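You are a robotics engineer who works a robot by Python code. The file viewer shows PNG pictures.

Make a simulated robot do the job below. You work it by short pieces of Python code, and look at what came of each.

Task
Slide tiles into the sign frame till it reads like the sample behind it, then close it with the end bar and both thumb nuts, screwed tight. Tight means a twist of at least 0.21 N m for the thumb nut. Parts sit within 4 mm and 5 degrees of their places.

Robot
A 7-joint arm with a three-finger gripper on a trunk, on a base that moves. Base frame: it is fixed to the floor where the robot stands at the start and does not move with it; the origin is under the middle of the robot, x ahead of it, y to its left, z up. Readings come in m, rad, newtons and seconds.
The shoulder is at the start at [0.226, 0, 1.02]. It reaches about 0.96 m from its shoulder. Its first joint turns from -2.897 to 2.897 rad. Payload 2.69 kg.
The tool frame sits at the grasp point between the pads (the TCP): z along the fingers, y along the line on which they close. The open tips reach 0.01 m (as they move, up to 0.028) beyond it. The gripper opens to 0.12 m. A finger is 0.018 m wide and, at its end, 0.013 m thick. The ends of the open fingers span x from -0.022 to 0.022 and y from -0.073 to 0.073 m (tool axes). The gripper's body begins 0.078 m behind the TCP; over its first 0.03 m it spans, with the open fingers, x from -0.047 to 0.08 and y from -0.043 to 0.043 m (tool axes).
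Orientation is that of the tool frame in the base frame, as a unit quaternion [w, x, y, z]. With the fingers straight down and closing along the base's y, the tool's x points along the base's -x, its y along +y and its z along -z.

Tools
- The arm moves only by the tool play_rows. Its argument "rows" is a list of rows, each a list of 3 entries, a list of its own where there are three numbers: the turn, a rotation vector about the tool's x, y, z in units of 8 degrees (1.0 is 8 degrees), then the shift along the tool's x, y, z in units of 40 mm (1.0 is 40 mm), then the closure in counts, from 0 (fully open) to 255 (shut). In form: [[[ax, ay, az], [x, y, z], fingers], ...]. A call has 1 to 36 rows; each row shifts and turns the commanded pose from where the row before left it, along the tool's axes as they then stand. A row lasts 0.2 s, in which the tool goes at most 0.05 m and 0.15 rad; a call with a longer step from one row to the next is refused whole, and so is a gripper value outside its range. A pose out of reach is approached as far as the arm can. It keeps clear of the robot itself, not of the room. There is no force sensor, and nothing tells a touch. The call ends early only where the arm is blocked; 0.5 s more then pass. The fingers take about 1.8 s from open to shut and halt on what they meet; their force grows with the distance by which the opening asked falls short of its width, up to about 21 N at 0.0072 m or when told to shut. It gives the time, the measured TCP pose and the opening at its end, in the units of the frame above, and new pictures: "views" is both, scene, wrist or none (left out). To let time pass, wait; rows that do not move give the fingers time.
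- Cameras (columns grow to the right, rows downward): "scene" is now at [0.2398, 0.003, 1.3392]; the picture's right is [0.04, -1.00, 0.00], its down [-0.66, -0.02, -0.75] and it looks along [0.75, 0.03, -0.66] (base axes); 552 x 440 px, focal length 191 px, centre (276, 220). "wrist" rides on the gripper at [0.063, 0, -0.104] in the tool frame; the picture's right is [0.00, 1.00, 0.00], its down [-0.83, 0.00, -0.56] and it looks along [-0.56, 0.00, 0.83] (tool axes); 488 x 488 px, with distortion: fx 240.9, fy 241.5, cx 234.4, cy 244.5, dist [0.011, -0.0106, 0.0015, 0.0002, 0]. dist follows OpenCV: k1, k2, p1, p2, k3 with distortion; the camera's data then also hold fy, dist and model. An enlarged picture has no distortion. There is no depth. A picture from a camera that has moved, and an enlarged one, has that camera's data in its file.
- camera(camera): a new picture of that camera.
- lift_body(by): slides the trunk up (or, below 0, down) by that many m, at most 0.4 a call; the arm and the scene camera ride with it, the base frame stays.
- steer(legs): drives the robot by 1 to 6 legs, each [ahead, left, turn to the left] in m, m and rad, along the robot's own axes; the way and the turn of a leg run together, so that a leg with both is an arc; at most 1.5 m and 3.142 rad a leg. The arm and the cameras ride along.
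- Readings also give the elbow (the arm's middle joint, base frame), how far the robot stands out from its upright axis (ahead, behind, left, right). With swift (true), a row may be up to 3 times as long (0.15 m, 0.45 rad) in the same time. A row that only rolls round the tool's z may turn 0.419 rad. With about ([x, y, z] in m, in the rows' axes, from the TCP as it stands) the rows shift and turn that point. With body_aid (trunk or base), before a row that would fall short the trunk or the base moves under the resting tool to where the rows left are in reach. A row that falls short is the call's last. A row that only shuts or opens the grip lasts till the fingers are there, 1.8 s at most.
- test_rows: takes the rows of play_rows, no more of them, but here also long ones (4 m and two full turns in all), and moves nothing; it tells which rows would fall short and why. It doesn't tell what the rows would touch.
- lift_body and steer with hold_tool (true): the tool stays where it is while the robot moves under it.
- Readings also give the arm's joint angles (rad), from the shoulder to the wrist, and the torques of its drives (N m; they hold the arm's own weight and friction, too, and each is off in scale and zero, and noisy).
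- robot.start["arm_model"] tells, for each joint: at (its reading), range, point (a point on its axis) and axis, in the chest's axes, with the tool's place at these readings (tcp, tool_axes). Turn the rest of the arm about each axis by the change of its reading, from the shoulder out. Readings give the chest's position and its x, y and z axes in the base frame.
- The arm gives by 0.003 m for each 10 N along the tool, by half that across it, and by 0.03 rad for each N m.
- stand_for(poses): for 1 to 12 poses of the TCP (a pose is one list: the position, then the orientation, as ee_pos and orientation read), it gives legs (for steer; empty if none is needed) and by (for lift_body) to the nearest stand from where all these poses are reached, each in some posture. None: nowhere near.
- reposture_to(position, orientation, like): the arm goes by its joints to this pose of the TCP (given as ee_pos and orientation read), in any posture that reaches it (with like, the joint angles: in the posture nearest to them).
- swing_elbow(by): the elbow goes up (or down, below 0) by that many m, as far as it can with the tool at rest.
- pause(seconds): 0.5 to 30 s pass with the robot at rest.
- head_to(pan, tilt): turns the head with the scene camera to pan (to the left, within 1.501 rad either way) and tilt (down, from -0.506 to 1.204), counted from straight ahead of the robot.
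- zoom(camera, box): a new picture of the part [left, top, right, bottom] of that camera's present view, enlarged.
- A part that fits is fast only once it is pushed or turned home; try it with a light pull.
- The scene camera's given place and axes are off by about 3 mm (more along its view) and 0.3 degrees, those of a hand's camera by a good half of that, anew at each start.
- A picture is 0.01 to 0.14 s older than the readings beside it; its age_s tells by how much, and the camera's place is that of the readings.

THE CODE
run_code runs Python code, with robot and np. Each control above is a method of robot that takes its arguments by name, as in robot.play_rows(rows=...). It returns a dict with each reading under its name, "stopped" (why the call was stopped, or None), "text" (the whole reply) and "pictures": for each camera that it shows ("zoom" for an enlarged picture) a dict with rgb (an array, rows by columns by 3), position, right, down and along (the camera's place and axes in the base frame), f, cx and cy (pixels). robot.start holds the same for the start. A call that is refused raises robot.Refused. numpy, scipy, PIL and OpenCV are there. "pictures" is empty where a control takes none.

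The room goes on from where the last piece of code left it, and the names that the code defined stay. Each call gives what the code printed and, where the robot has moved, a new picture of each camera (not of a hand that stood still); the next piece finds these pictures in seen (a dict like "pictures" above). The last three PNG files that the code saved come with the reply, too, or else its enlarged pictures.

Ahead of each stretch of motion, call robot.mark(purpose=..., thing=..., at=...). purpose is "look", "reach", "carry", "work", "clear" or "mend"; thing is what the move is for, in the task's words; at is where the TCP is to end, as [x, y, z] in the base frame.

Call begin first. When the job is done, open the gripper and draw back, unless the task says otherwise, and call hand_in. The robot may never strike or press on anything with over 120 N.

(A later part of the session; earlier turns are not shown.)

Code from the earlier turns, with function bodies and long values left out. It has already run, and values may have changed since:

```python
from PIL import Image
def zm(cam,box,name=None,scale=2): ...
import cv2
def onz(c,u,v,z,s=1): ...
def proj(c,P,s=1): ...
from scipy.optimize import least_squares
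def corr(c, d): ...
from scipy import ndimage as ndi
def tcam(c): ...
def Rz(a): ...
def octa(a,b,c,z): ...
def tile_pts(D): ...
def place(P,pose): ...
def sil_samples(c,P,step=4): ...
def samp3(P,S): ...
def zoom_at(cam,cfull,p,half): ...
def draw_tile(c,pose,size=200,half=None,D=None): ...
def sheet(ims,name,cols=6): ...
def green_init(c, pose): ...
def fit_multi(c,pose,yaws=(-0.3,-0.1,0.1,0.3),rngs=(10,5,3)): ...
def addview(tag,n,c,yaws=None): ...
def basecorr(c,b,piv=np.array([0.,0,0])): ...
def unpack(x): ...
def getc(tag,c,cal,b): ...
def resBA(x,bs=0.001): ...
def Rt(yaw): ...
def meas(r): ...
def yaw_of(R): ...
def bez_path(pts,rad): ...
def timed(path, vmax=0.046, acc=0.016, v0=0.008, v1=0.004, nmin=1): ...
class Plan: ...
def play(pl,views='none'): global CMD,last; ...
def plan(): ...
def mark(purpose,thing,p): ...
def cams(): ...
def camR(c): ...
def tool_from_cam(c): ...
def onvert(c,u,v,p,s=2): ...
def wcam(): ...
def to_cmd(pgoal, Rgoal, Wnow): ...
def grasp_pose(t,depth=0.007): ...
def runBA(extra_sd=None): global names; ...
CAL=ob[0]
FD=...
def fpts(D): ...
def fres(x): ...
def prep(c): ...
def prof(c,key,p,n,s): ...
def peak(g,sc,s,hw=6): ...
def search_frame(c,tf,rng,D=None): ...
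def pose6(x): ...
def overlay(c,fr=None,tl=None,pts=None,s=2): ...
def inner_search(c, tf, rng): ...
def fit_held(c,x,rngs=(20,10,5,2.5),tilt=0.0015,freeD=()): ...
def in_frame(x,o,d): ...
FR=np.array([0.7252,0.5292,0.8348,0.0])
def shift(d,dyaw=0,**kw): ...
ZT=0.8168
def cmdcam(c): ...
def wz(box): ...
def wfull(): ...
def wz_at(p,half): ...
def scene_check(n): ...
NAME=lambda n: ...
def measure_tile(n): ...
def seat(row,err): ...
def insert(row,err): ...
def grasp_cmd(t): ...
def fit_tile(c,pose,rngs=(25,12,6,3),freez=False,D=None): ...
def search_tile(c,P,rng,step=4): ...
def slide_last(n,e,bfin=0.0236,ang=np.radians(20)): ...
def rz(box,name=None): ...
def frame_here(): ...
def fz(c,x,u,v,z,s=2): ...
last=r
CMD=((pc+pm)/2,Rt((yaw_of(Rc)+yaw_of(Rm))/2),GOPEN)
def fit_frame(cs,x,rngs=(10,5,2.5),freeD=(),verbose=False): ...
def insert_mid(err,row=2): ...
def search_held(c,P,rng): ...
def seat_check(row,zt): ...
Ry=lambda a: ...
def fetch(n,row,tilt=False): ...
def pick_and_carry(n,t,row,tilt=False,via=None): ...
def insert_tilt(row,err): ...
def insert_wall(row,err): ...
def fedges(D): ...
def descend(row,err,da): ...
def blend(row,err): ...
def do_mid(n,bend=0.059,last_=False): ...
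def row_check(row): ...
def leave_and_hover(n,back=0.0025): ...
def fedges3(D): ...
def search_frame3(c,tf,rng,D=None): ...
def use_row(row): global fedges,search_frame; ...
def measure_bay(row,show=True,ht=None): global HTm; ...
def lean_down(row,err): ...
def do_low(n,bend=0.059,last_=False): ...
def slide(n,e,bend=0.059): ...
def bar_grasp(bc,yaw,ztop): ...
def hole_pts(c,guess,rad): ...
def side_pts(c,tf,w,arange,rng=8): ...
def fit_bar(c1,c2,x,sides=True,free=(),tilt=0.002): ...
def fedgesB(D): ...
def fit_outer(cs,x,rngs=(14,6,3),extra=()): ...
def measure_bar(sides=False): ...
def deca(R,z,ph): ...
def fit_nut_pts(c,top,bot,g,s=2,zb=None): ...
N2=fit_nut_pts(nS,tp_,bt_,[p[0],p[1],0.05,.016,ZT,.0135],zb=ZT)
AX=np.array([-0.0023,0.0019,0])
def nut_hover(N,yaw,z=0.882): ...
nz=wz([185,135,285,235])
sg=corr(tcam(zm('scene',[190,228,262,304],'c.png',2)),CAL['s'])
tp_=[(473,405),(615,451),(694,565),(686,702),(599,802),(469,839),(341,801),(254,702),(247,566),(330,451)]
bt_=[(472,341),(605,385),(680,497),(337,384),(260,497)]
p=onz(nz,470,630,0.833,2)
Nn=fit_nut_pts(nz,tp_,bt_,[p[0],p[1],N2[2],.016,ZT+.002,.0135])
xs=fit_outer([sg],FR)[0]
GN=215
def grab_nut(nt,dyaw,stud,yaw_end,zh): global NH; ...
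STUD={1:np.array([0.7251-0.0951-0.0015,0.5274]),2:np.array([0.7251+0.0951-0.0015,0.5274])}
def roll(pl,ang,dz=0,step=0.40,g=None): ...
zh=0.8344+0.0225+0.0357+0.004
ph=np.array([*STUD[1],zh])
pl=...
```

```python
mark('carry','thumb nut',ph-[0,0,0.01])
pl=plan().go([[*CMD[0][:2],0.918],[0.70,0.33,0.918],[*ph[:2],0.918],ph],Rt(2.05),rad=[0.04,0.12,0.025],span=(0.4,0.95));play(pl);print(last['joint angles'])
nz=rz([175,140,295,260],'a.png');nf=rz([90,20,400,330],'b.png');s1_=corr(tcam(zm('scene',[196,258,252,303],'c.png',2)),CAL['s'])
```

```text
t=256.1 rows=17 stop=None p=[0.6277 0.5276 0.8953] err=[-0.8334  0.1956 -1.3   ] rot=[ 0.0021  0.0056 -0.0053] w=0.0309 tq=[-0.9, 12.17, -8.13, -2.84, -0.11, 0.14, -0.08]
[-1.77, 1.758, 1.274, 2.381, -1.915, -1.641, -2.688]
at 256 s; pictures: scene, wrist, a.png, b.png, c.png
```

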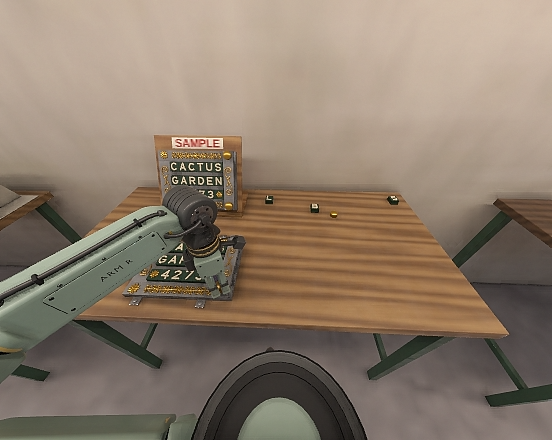

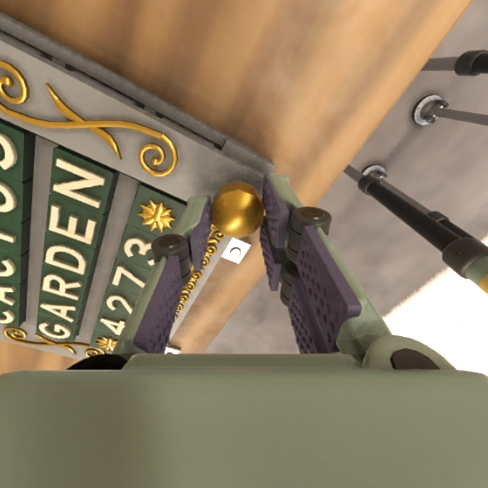

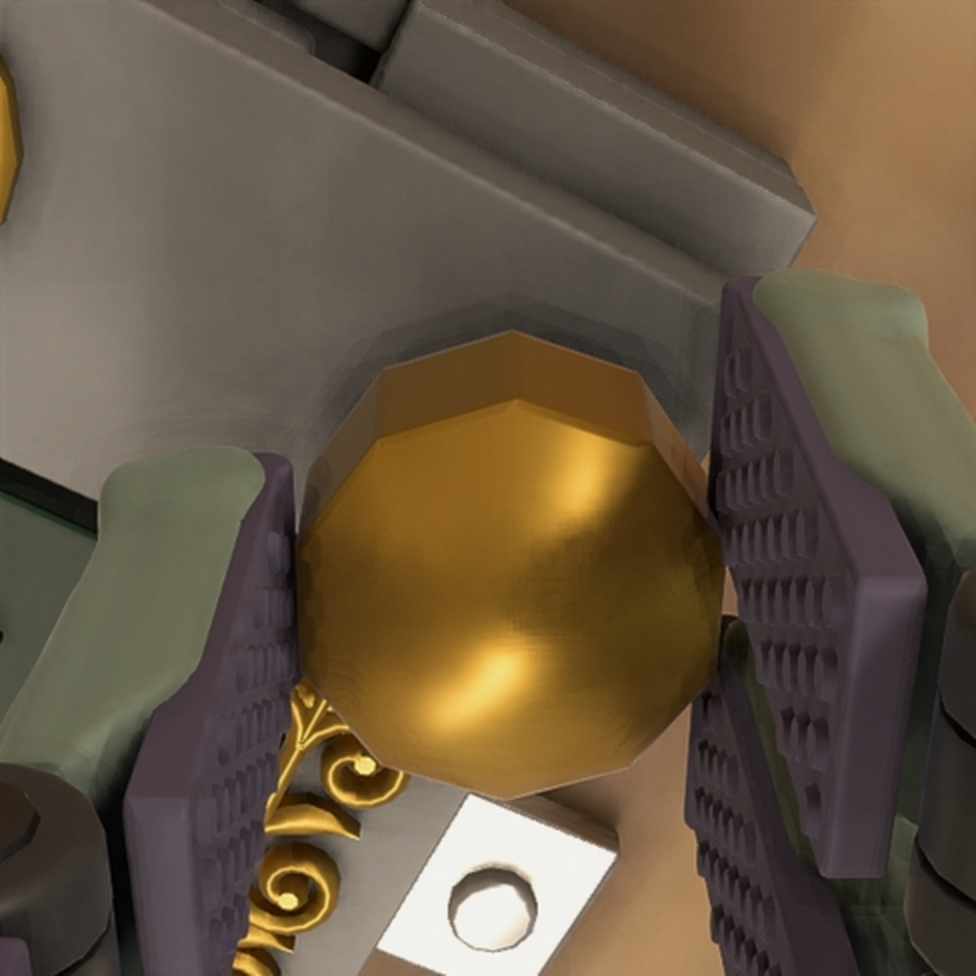

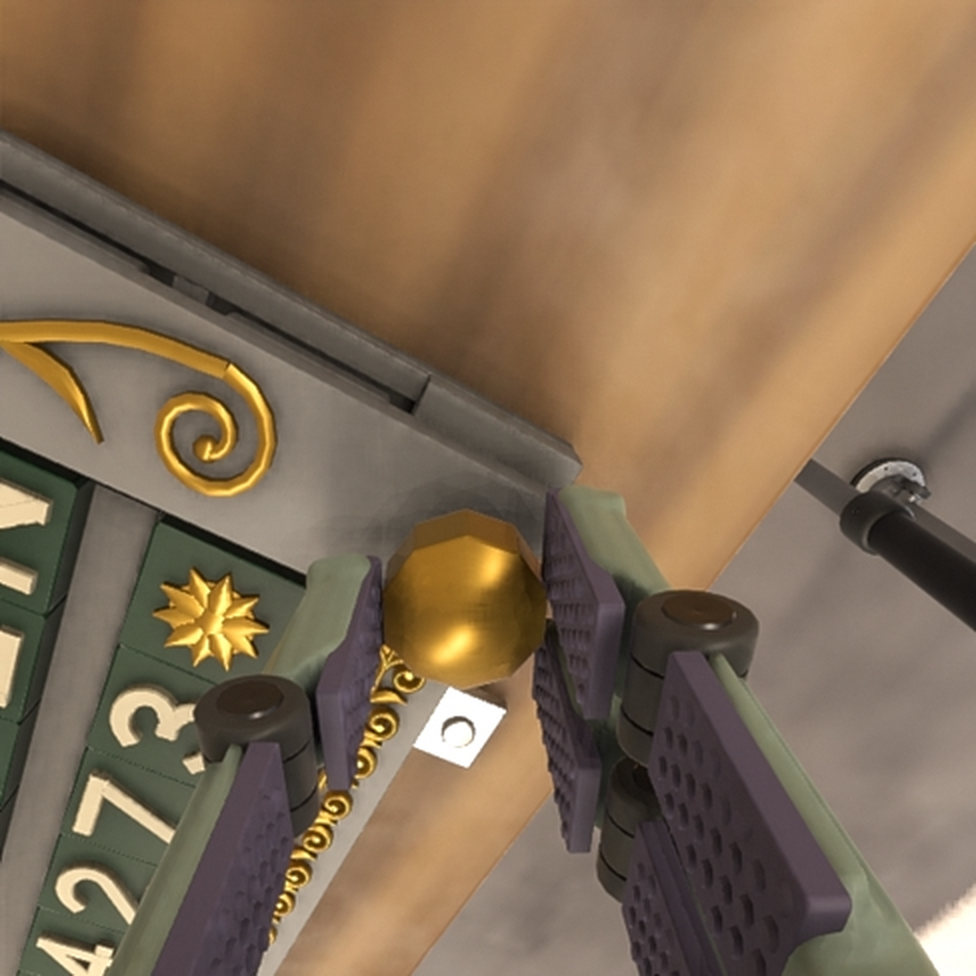

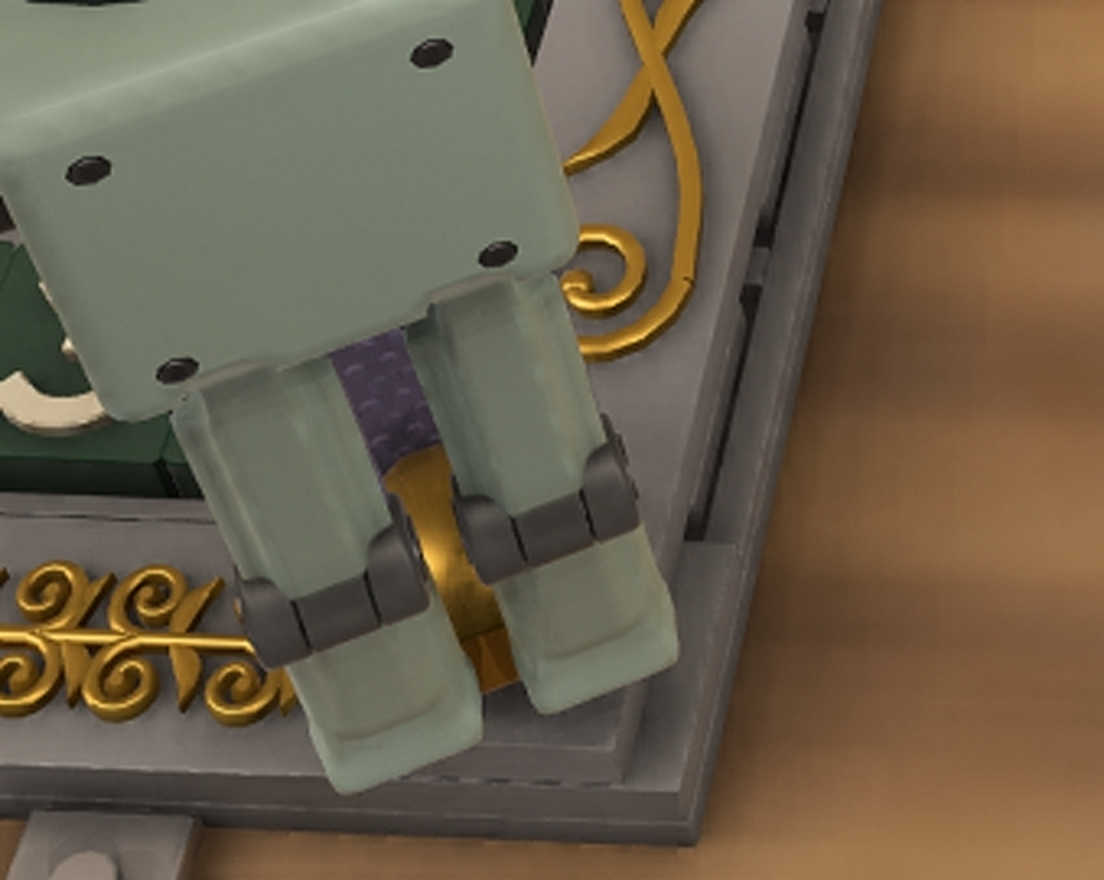

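```python
tp_=[(516,400),(653,445),(723,555),(719,672),(634,765),(511,799),(387,762),(301,672),(298,555),(377,441)];bt_=[(513,330),(641,373),(383,371)]
W=wcam();pt,Rt_=tool_from_cam(W);p=pt+Rt_@(AX+[0,0,0.0357])
Nh=fit_nut_pts(nz,tp_,bt_,[p[0],p[1],2.05+np.pi/10,.016,p[2],.0135]);print('in tool',Rt_.T@(np.array([Nh[0],Nh[1],Nh[4]])-pt)*1000)
ca=rz([205,125,285,205],'a.png');cb=rz([100,150,180,230],'b.png')
for c,nm in((ca,'a.png'),(cb,'b.png')):
    im=cv2.resize(np.clip(255*(c['rgb']/255.)**0.7,0,255).astype(np.uint8),None,fx=2,fy=2,interpolation=cv2.INTER_CUBIC);Q=fpts(FD)
    for q in [Q['A'],Q['B'],(-FD['H'],FD['be'],-0.0173),(-FD['P']+.018,.0233,.009),(-0.018,.0233,.009),(-FD['P']-.018,.0233,.009),Q['L1n'],Q['L1f']]:
        u=proj(c,pose6(np.r_[FR,0,0])(np.array([q])),2)[0];cv2.circle(im,(int(u[0]),int(u[1])),3,(255,0,0),-1)
    Image.fromarray(im).save(nm)
```

```text
[0.6242 0.5286 2.3559 0.016  0.8589 0.0137] 2.145013475339844
in tool [-2.2864  2.7964 36.7367]
at 256 s; pictures: a.png, b.png
```

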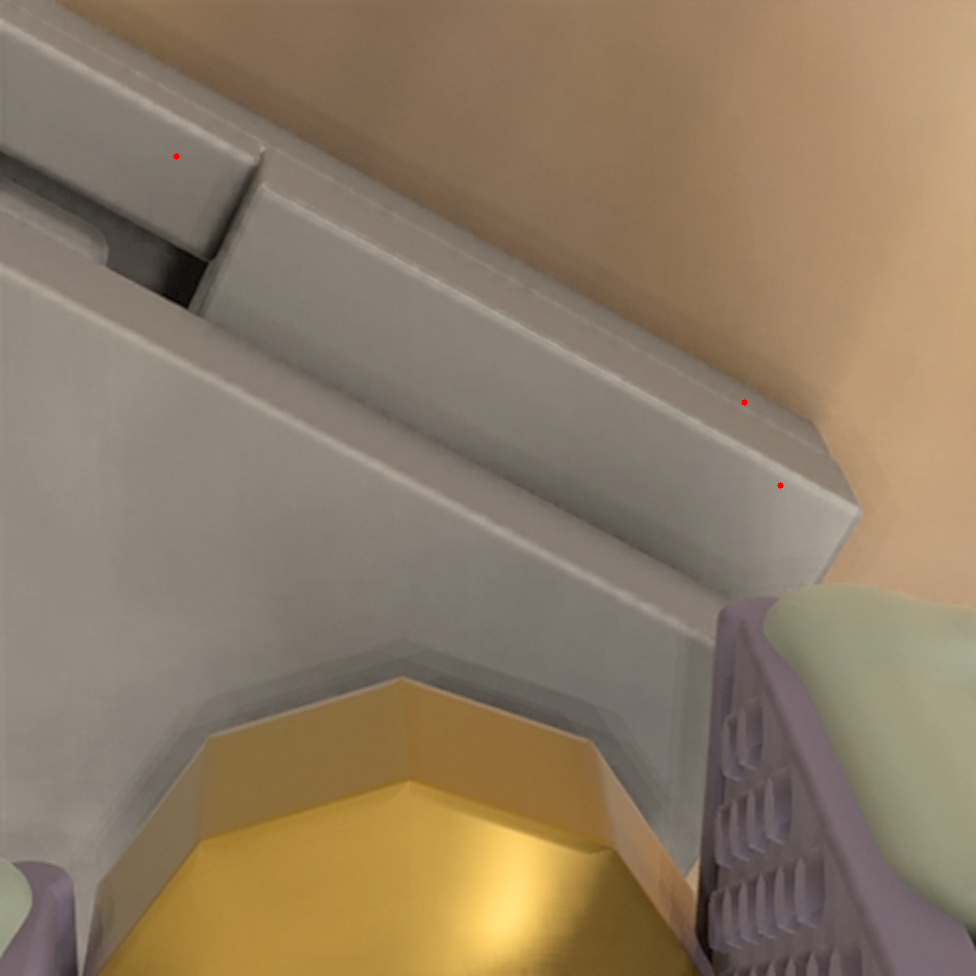

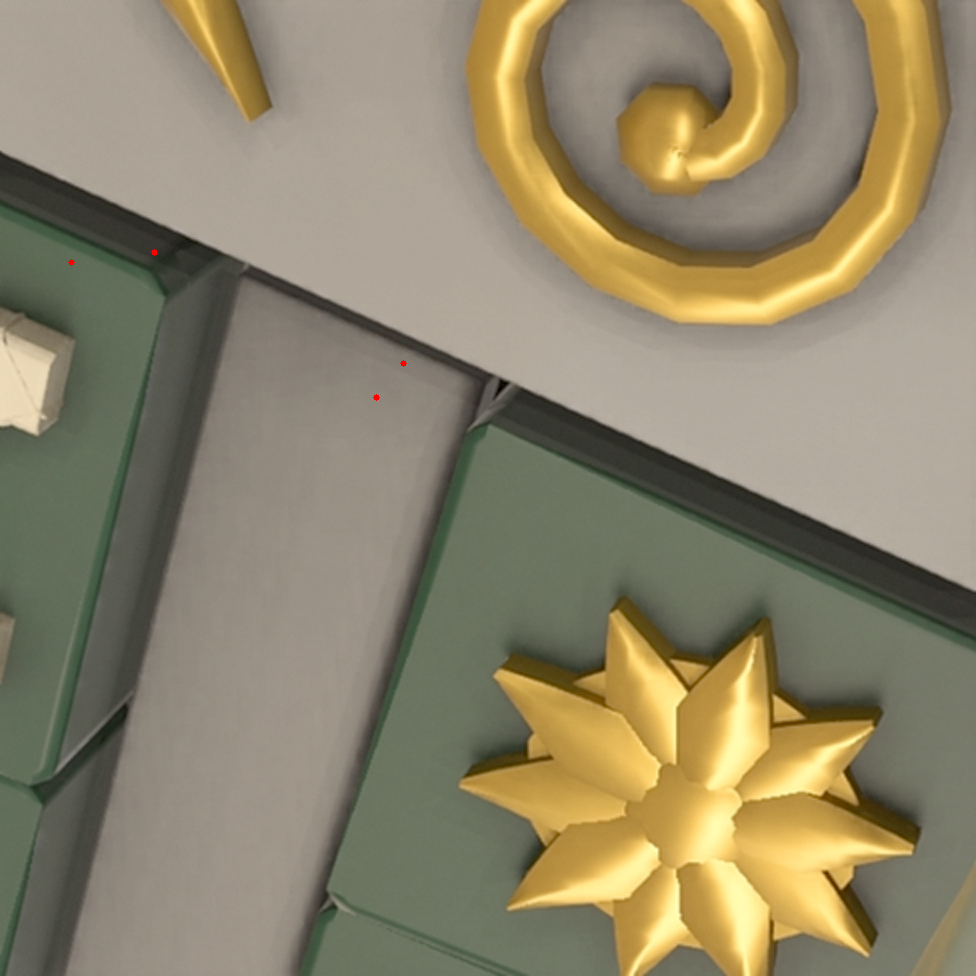

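```python
def fit_frame_pts(O,z0=0.8348):
    def rs(y): return np.r_[np.concatenate([(proj(c,pose6(y)(np.array([P])),2)[0]-q)/s for c,P,q,s in O]),y[4:6]/0.003,(y[2]-z0)/0.002]
    so=least_squares(rs,np.r_[FR,0,0],x_scale=1e-3);print('frame',so.x,np.round(so.fun[:-3],1));return so.x
Q=fpts(FD)
x=fit_frame_pts([(ca,Q['A'],(860,511),3),(ca,Q['B'],(264,184),3),(ca,(-FD['H'],FD['be'],-0.0173),(812,421),5),(cb,Q['L1f'],(243,270),4),(cb,Q['L1n'],(486,383),4),
   (cb,(-0.018,.0233,.009),(168,284),8),(cb,(-FD['P']+.018,.0233,.009),(478,421),8)])
nb=np.array([Nh[0],Nh[1],Nh[4]])
print('nut bottom vs stud top',(in_frame(x,nb,nb)[0]-[-FD['sa'],0,FD['sh']])*1000,'axis',(in_frame(x,pt+Rt_@(AX+[0,0,0.0367]),nb)[0]-[-FD['sa'],0,FD['sh']])*1000)
print('tool by cam',pt,'reading',meas(last)[0],'cmd',CMD[0])
# mounting offset from frame positions seen at yaw 0 and now
dx=x[:2]-np.array([0.7250,0.5293]);M_=(Rt_-Rt(0))[:2,:2];print('axis in cam-derived tool frame',np.linalg.solve(M_,dx)*1000)
```

```text
frame [ 0.7206  0.5282  0.8345 -0.0025 -0.0003 -0.0008] [-0.6 -0.3  0.2 -0.3  0.8  0.9  0.1  0.5  0.7 -0.  -0.3 -0.1 -1.5 -0.4]
nut bottom vs stud top [-1.3127  0.1887  2.0627] axis [-0.5223  0.612   2.0954]
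tool by cam [0.6279 0.5277 0.8956] reading [0.6277 0.5276 0.8953] cmd [0.6285 0.5274 0.8966]
axis in cam-derived tool frame [-1.8513  1.9137]
at 256 s; pictures: none, as the robot has not moved
```

```python
AX=np.array([-0.00205,0.00192,0])
def nut_mask_edge(c):
    # rows of the nut's near and far tips in the zoom, to see whether it has slid in the fingers
    im=c['rgb'].astype(float);m=(im[...,2]<0.42*im[...,0])&(im[...,0]>70);lab,n=ndi.label(m);k=lab[280,255];yy,xx=np.nonzero(lab==k);return yy.min(),yy.max(),xx.mean().round(1),yy.mean().round(1)
print(nut_mask_edge(nz))
pl=plan();p0=pl.p.copy();mark('carry','thumb nut',p0-[0,0,0.004])
for d in ([0.0009,-0.0003,-0.001],[0.0009,-0.0003,-0.0027],[0.0009,-0.0003,-0.0042]): pl.step(p0+d,pl.R,pl.g)
play(pl);nz2=rz([175,140,295,260],'a.png');print(nut_mask_edge(nz2));ca=rz([205,125,285,205],'b.png');print(tool_from_cam(wcam())[0])
```

```text
(np.int64(166), np.int64(417), np.float64(247.8), np.float64(289.2))
t=256.9 rows=3 stop=None p=[0.6279 0.528  0.8914] err=[-1.4705  0.9209 -1.    ] rot=[ 0.0014  0.0037 -0.0053] w=0.0309 tq=[-1.92, 11.96, -7.88, -2.78, -0.08, -0.19, -0.04]
(np.int64(166), np.int64(429), np.float64(247.1), np.float64(292.9))
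[0.6279 0.5284 0.8917]
at 257 s; pictures: scene, wrist, a.png, b.png
```

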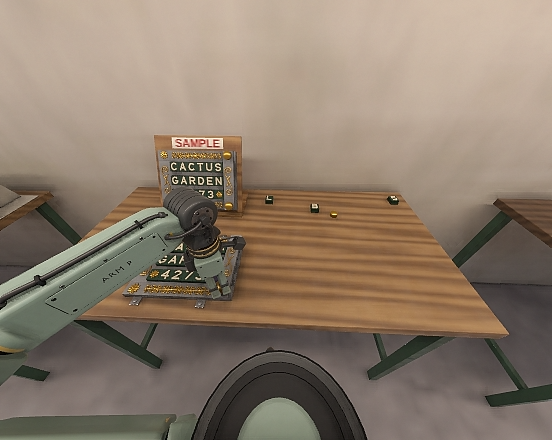

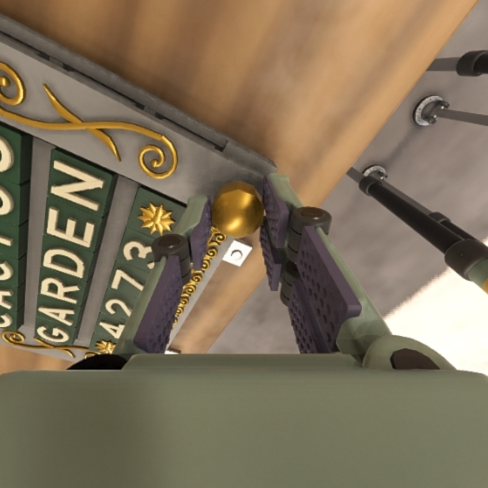

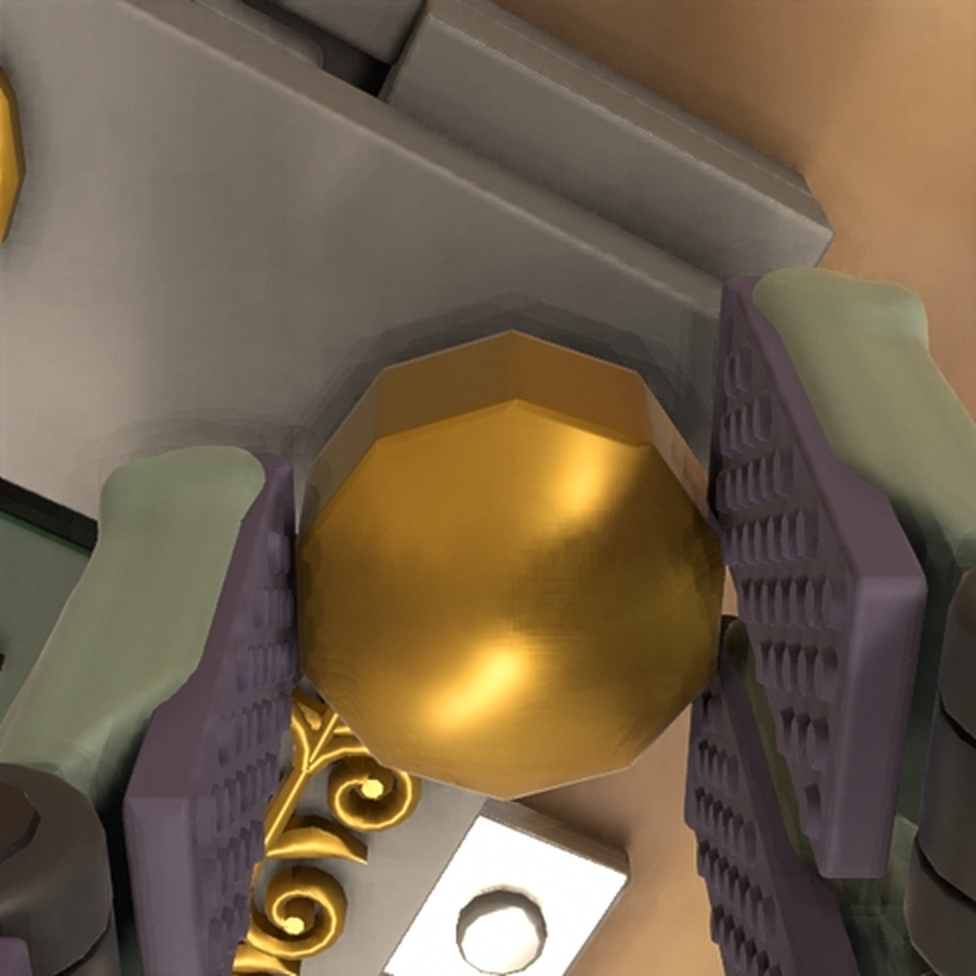

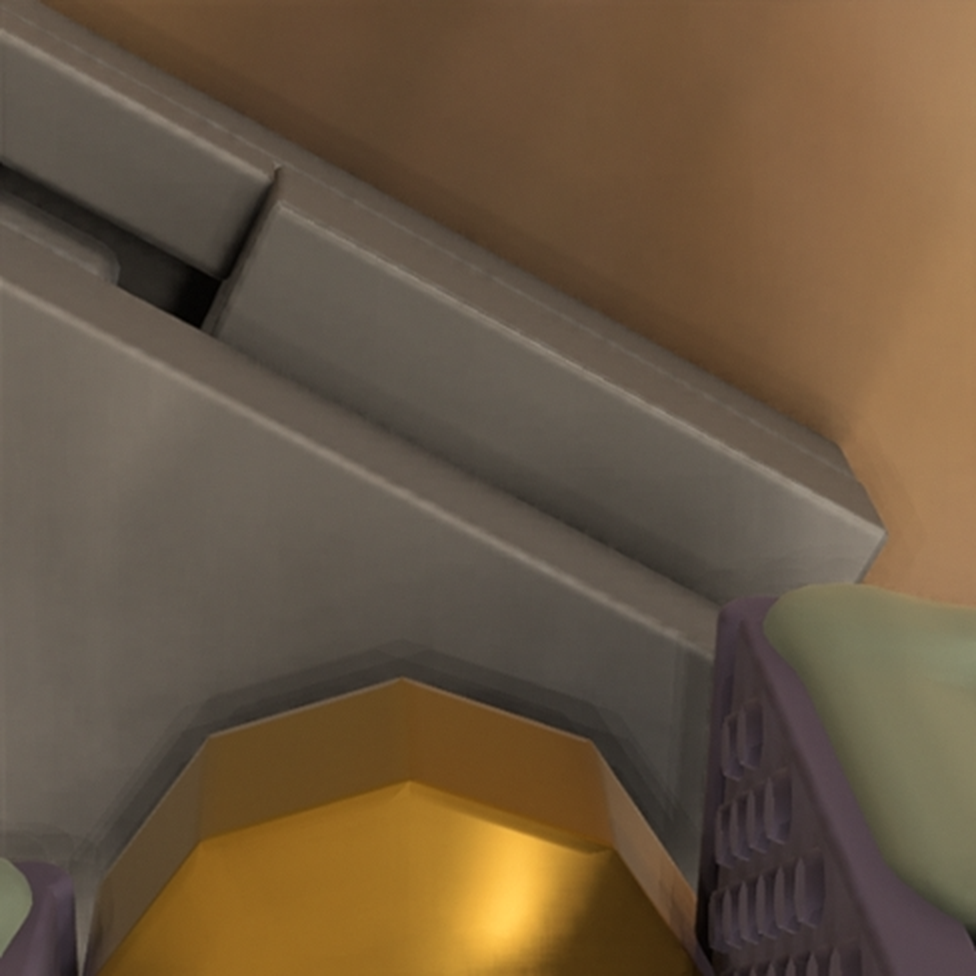

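```python
def nut_rel():
    ca=rz([205,125,285,205]);return ca
x=fit_frame_pts([(ca,Q['A'],(886,533),3),(ca,Q['B'],(281,205),3),(ca,(-FD['H'],FD['be'],-0.0173),(836,443),5)],0.8345)
pt,Rt_=tool_from_cam(wcam());NH=np.array([-0.00229,0.0028,0.03674]);nb=pt+Rt_@NH;print((in_frame(x,nb,nb)[0]-[-FD['sa'],0,FD['sh']])*1000)
wref=tcam(robot.camera(camera='wrist')['pictures']['wrist'])
play(shift([-0.0002,0,-0.003],nmin=2));nz2=rz([175,140,295,260],'a.png');ca=rz([205,125,285,205],'b.png');print(tool_from_cam(wcam())[0])
```

```text
frame [ 0.7195  0.529   0.834   0.0026  0.0001 -0.0006] [-0.3 -0.2 -0.1 -0.1  0.8  0.4]
[-0.2207  0.4101 -1.3976]
t=257.7 rows=2 stop=None p=[0.628  0.5283 0.8911] err=[-1.1572  1.1801  1.7   ] rot=[ 0.0014  0.0037 -0.0038] w=0.0309 tq=[-1.21, 12.98, -7.29, -2.93, -0.06, -0.32, -0.09]
[0.6302 0.5281 0.8894]
at 258 s; pictures: scene, wrist, a.png, b.png
```

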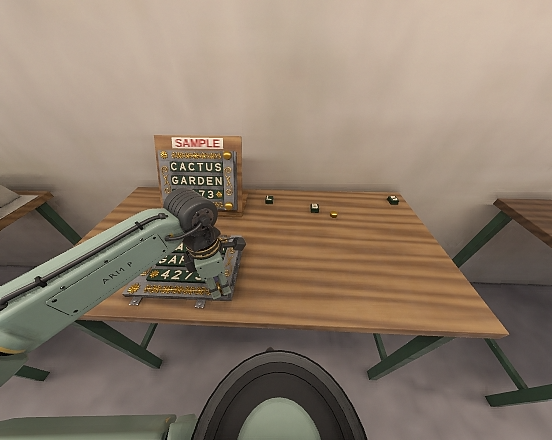

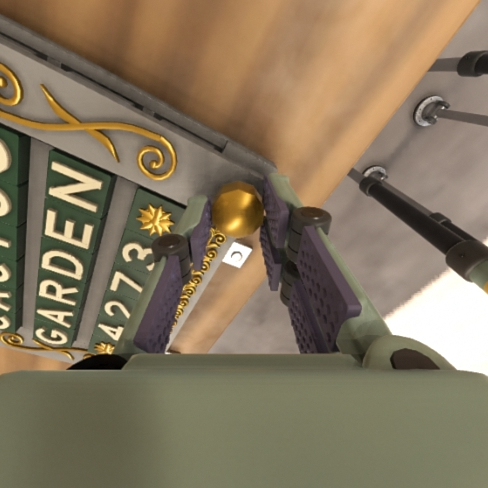

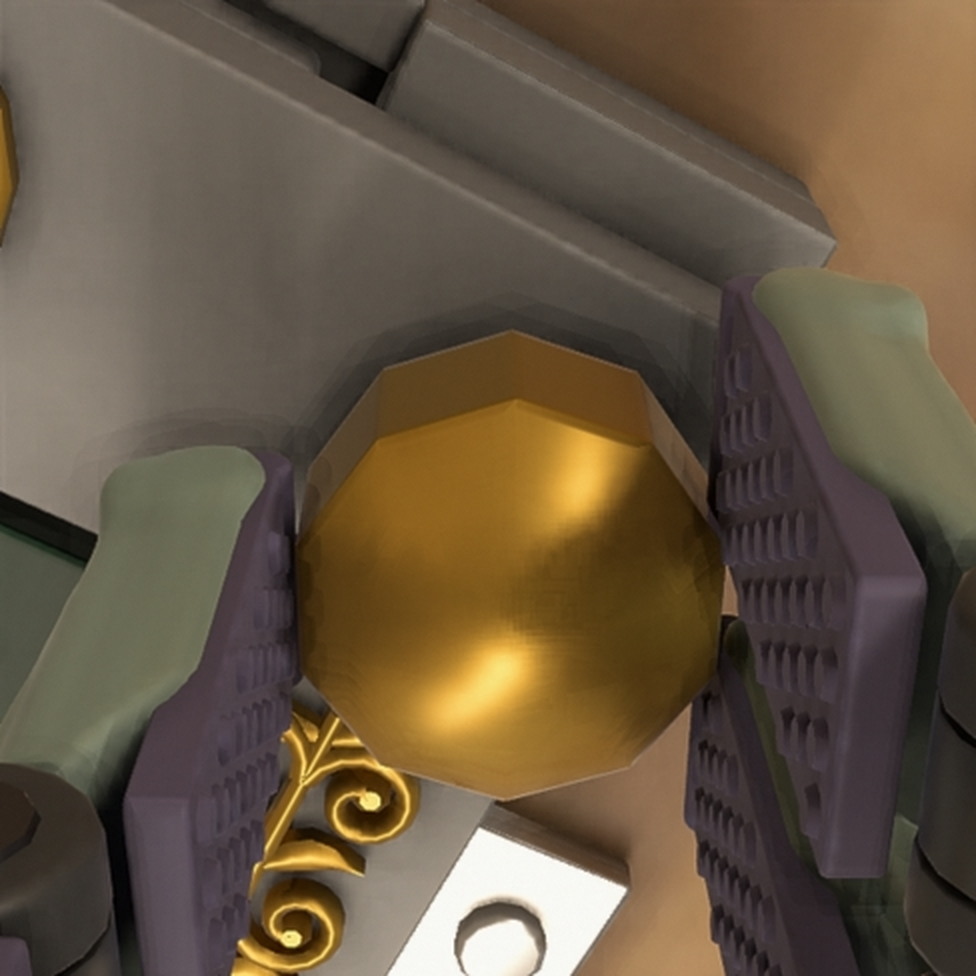

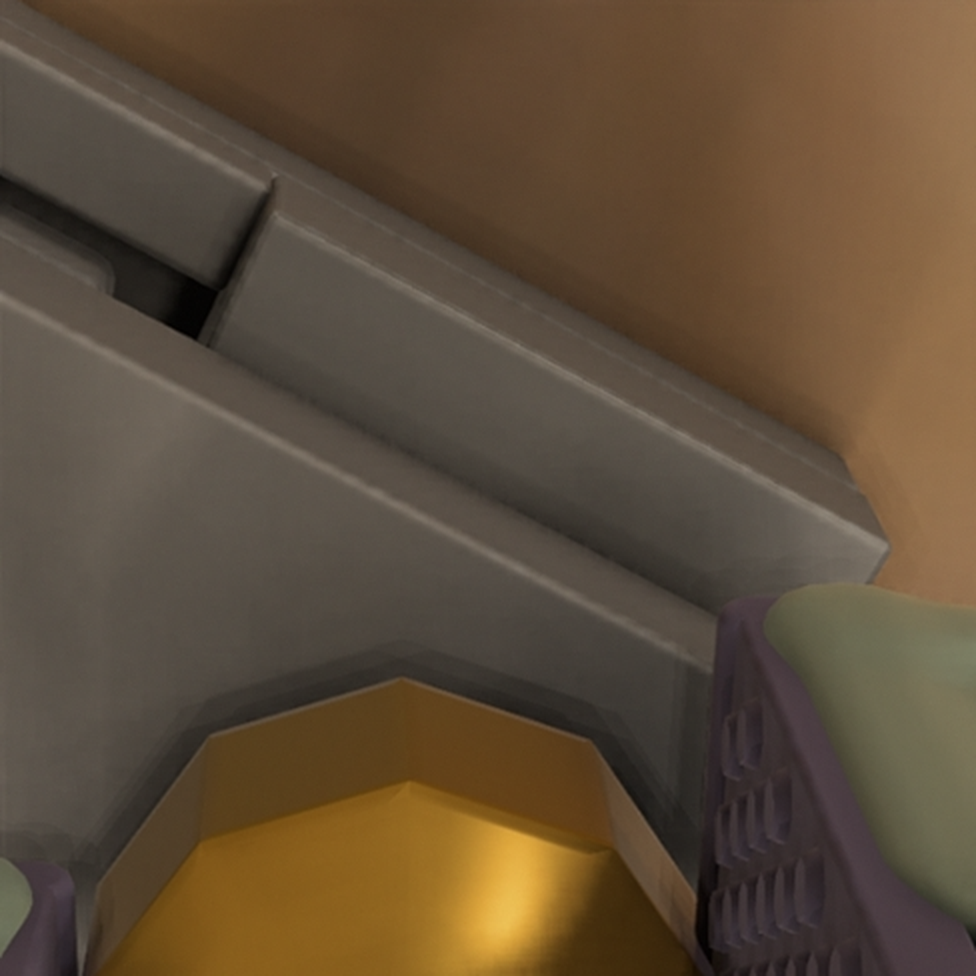

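```python
pl=plan();p0=pl.p.copy();print(p0)
t_=roll(plan(),5.4,dz=-0.0012)
try: print(robot.test_rows(rows=t_.rows)['text'])
except robot.Refused as ex: print('refused',ex)
mark('work','thumb nut',[0.6282,0.527,p0[2]-0.002])
pl.step(np.array([0.6283,0.5270,p0[2]-0.0005]),pl.R@Rz(0.1),pl.g)
roll(pl,5.34,dz=-0.0012)
try: play(pl)
except robot.Refused as ex:
    print('refused',ex)
print(last['joint angles'],tool_from_cam(wcam())[0])
nz2=rz([175,140,295,260],'a.png');s1_=corr(tcam(zm('scene',[196,258,252,303],'c.png',2)),CAL['s'])
```

```text
[0.6292 0.5271 0.8894]
every row is in reach
t=261.2 rows=15 stop=None p=[0.6281 0.5274 0.8868] err=[-0.2446  0.4258 -0.9   ] rot=[ 0.0059  0.0024 -0.0045] w=0.0309 tq=[-2.32, 12.76, -7.4, -0.77, -1.07, -1.36, 0.0]
[-1.733, 1.621, 1.257, 2.395, -1.833, -1.749, 2.71] [0.6283 0.5291 0.8849]
at 261 s; pictures: scene, wrist, a.png, c.png
```

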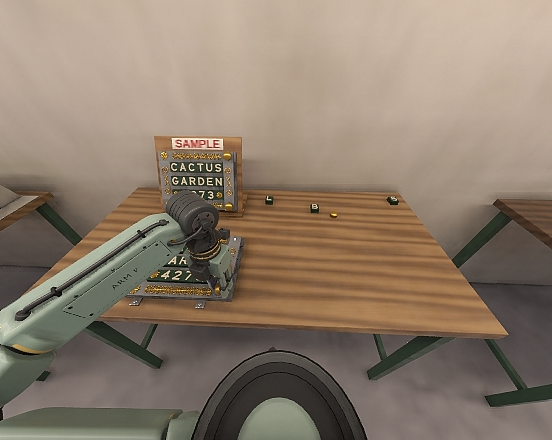

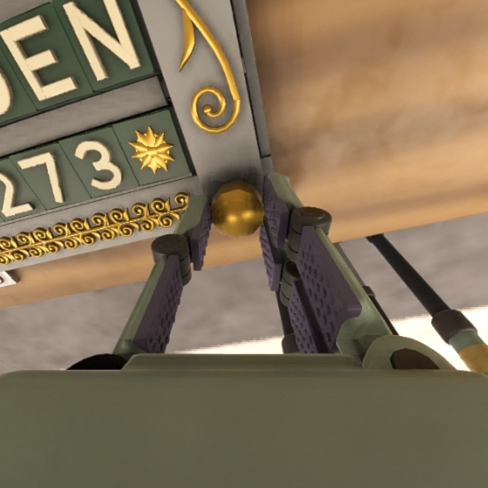

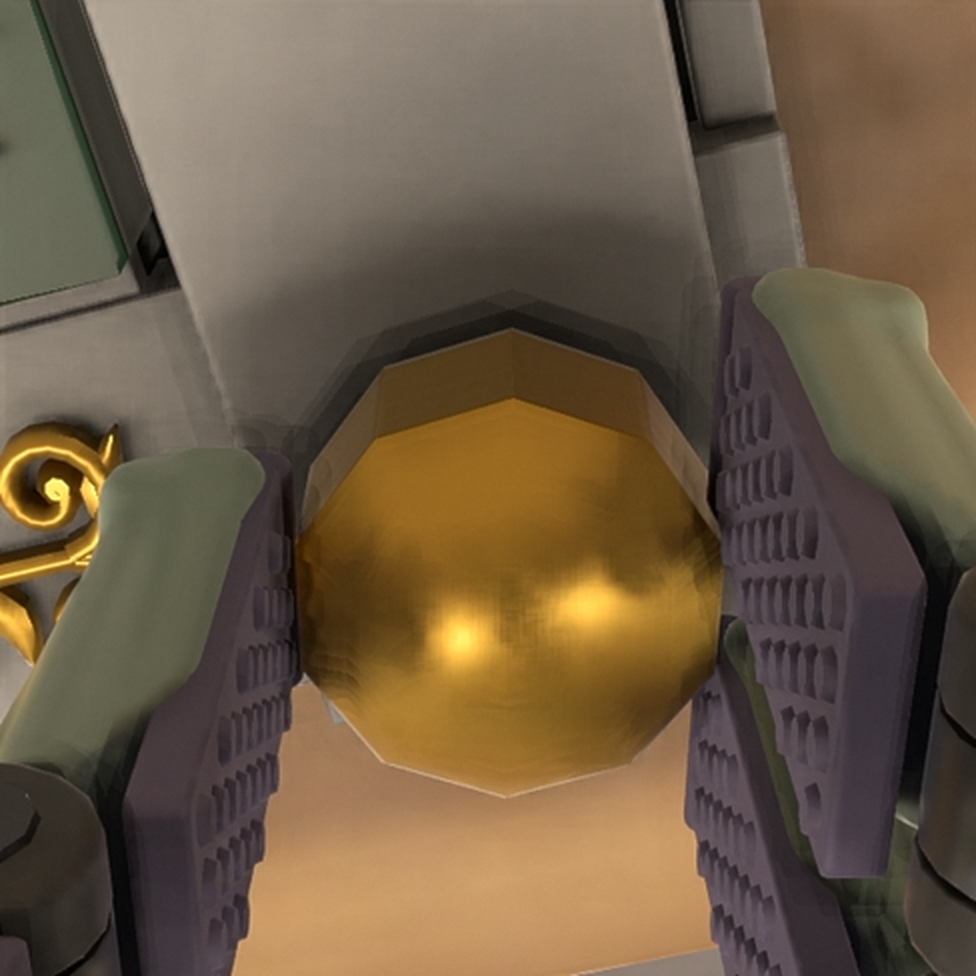

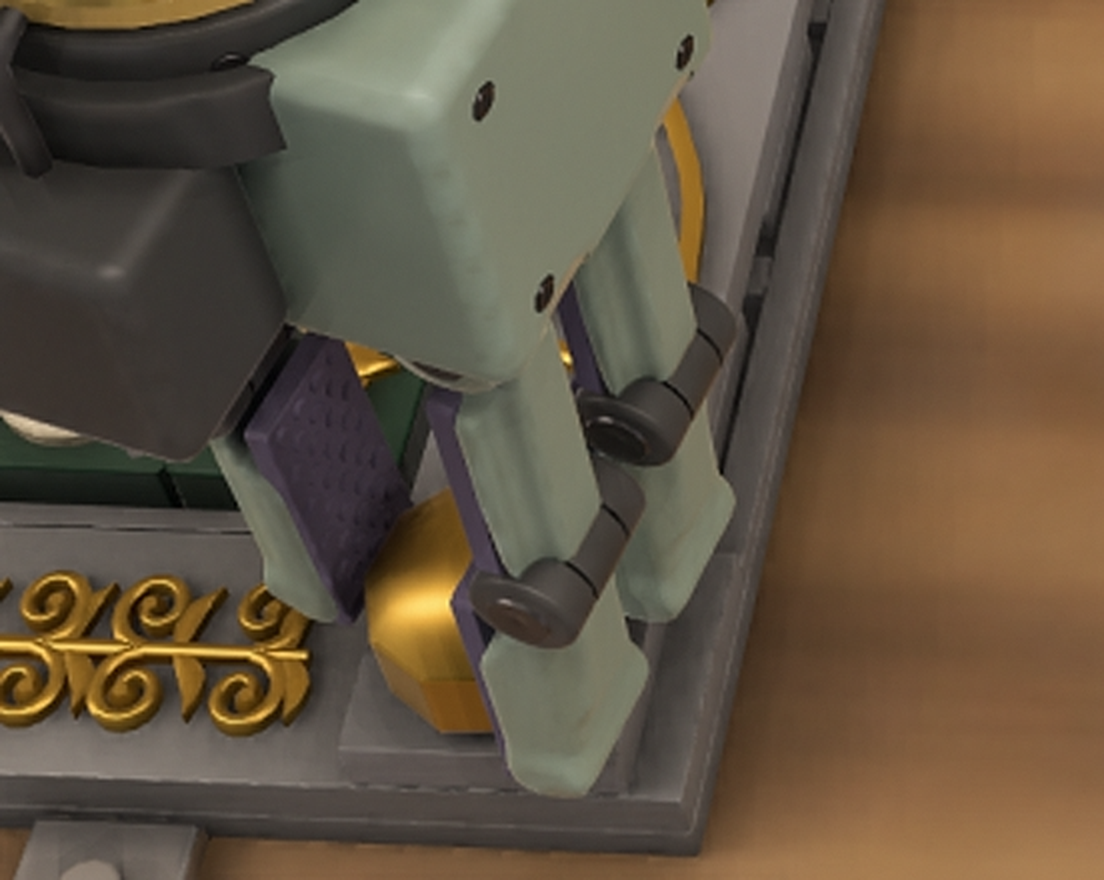

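```python
def fedgesG():
    D=FD;P,rw,lw,H,be=[D[k] for k in('P','rw','lw','H','be')];E=[]
    for s in(-1,1):
        E+=[((s*H,0.058,0),(s*H,0.15,0)),((s*(H-.002),be,0),(s*(1.5*P),be,0))]
    return E
ca=rz([200,90,300,190],'a.png');cb=rz([100,10,230,140],'b.png');cc=rz([0,200,100,300],'c.png')
pt,Rt_=tool_from_cam(wcam());FRg=np.r_[FR[:2]+((Rt_-Rt(0))@AX)[:2],FR[2:],0,0];print(FRg)
for c,nm in((ca,'a.png'),(cb,'b.png'),(cc,'c.png')):
    im=cv2.resize(np.clip(255*(c['rgb']/255.)**0.7,0,255).astype(np.uint8),None,fx=2,fy=2,interpolation=cv2.INTER_CUBIC)
    for q in [Q['A'],Q['B'],Q['L1n'],Q['L1f'],Q['L0'],Q['r1n'],Q['r1f'],(-0.018,.0233,.009),(-0.018,.0573,.009),(-FD['P']+.018,.0233,.009),(-FD['P']+.018,.0573,.009),(-FD['H'],0.1,0),(-FD['H'],0.13,0)]:
        u=proj(c,pose6(FRg)(np.array([q])),2)[0];cv2.circle(im,(int(u[0]),int(u[1])),3,(255,0,0),-1)
    Image.fromarray(im).save(nm)
```

```text
[0.7207 0.5259 0.8348 0.     0.     0.    ]
at 261 s; pictures: a.png, b.png, c.png
```

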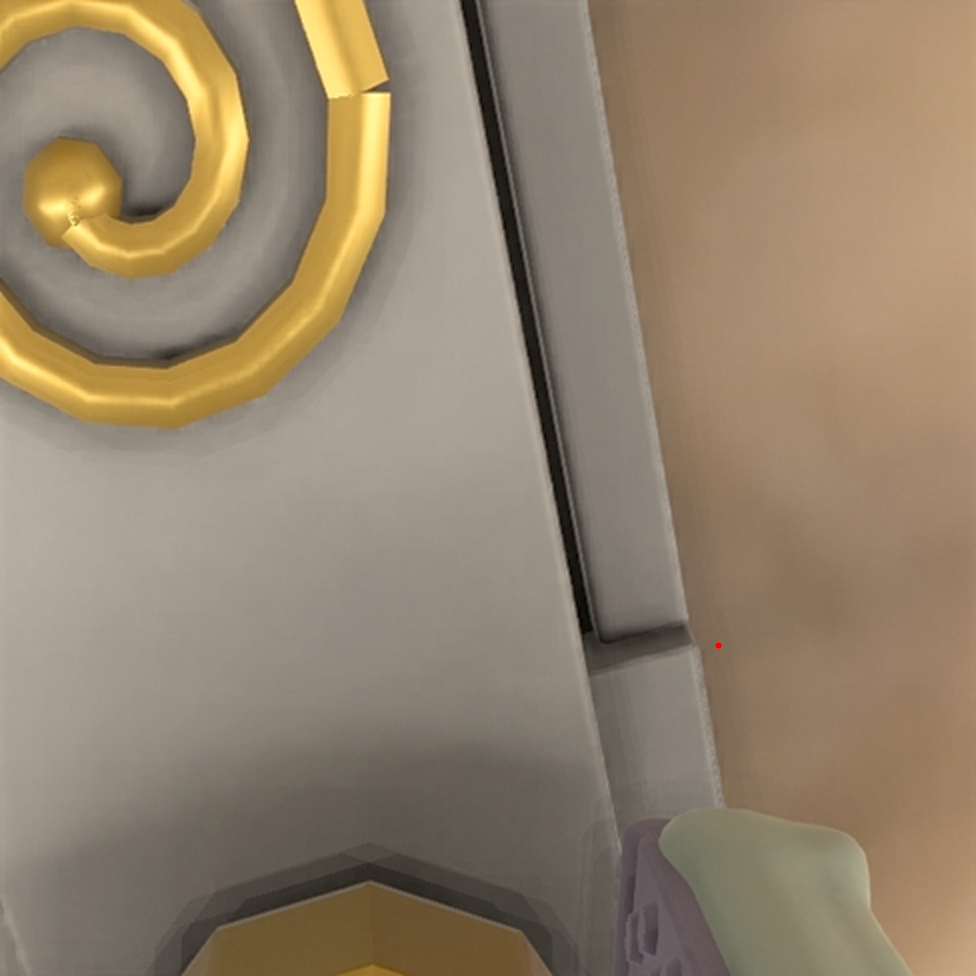

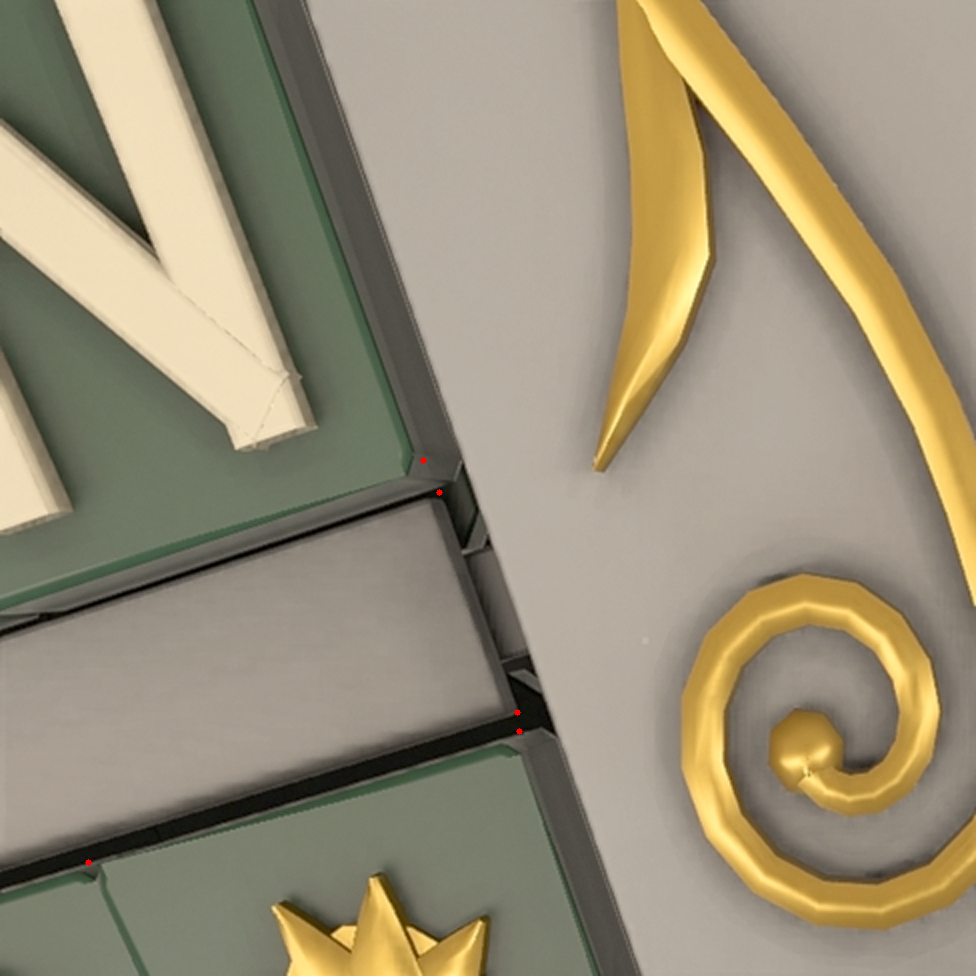

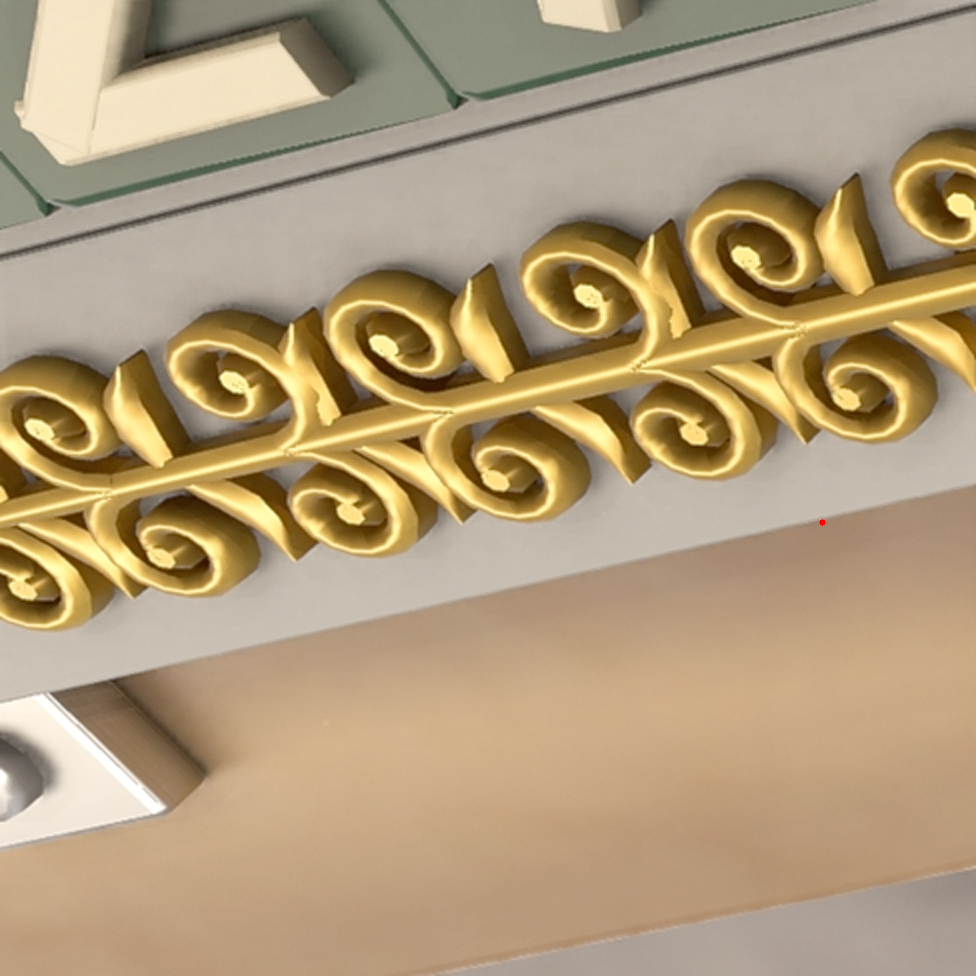

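```python
x=fit_frame_pts([(ca,Q['B'],(696,643),2),(cb,Q['L1f'],(440,497),3),(cb,Q['L1n'],(514,712),3),(cb,(-FD['P']+.018,.0573,.009),(101,862),8),(cc,(-FD['P']-.018,.1253,.009),(459,106),6),(cc,(-FD['P']-.018,.1593,.009),(49,215),6)],0.8345)
nb=pt+Rt_@NH;print('tool z over frame',in_frame(x,pt,pt)[0]*1000,'nut',(in_frame(x,nb,nb)[0]-[-FD['sa'],0,0.010])*1000,'axis',(in_frame(x,pt+Rt_@(AX+[0,0,0.0367]),nb)[0]-[-FD['sa'],0,0.01])*1000)
print([fz(cc,x,*q,0) for q in ((975,480),(200,660))])
```

```text
frame [ 0.7206  0.5268  0.8325 -0.0026  0.0044  0.0006] [ 1.1  0.1 -1.3  0.3 -0.5  0.9 -1.4 -0.1  0.7 -0.9  0.2 -1.4]
tool z over frame [-92.293    2.2658  52.3325] nut [-0.0913  0.2248  5.5839] axis [0.3587 1.0181 5.6266]
[array([-111.9222,  115.8876,    0.    ]), array([-112.5628,  190.852 ,    0.    ])]
at 261 s; pictures: none, as the robot has not moved
```

```python
GW=168
pl=plan();mark('work','thumb nut',[0.6282,0.527,0.885]);pl.grip(GW);pl.step(np.array([0.6281,0.5271,0.8862]),pl.R@Rz(-0.12),GW)
roll(pl,-(8*np.pi/5-0.12));play(pl);print(last['joint angles'])
nz2=rz([175,140,295,260],'a.png');ca=rz([205,125,285,205],'b.png');cb=rz([100,150,180,230],'c.png')
```

```text
t=264.9 rows=15 stop=None p=[0.6264 0.5282 0.8868] err=[-1.7294  1.0618  0.6   ] rot=[-0.0023  0.0038  0.0012] w=0.0404 tq=[-0.79, 12.26, -7.32, -3.31, 0.0, 0.07, -0.08]
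[-1.805, 1.859, 1.34, 2.391, -1.936, -1.517, -2.238]
at 265 s; pictures: scene, wrist, a.png, b.png, c.png
```

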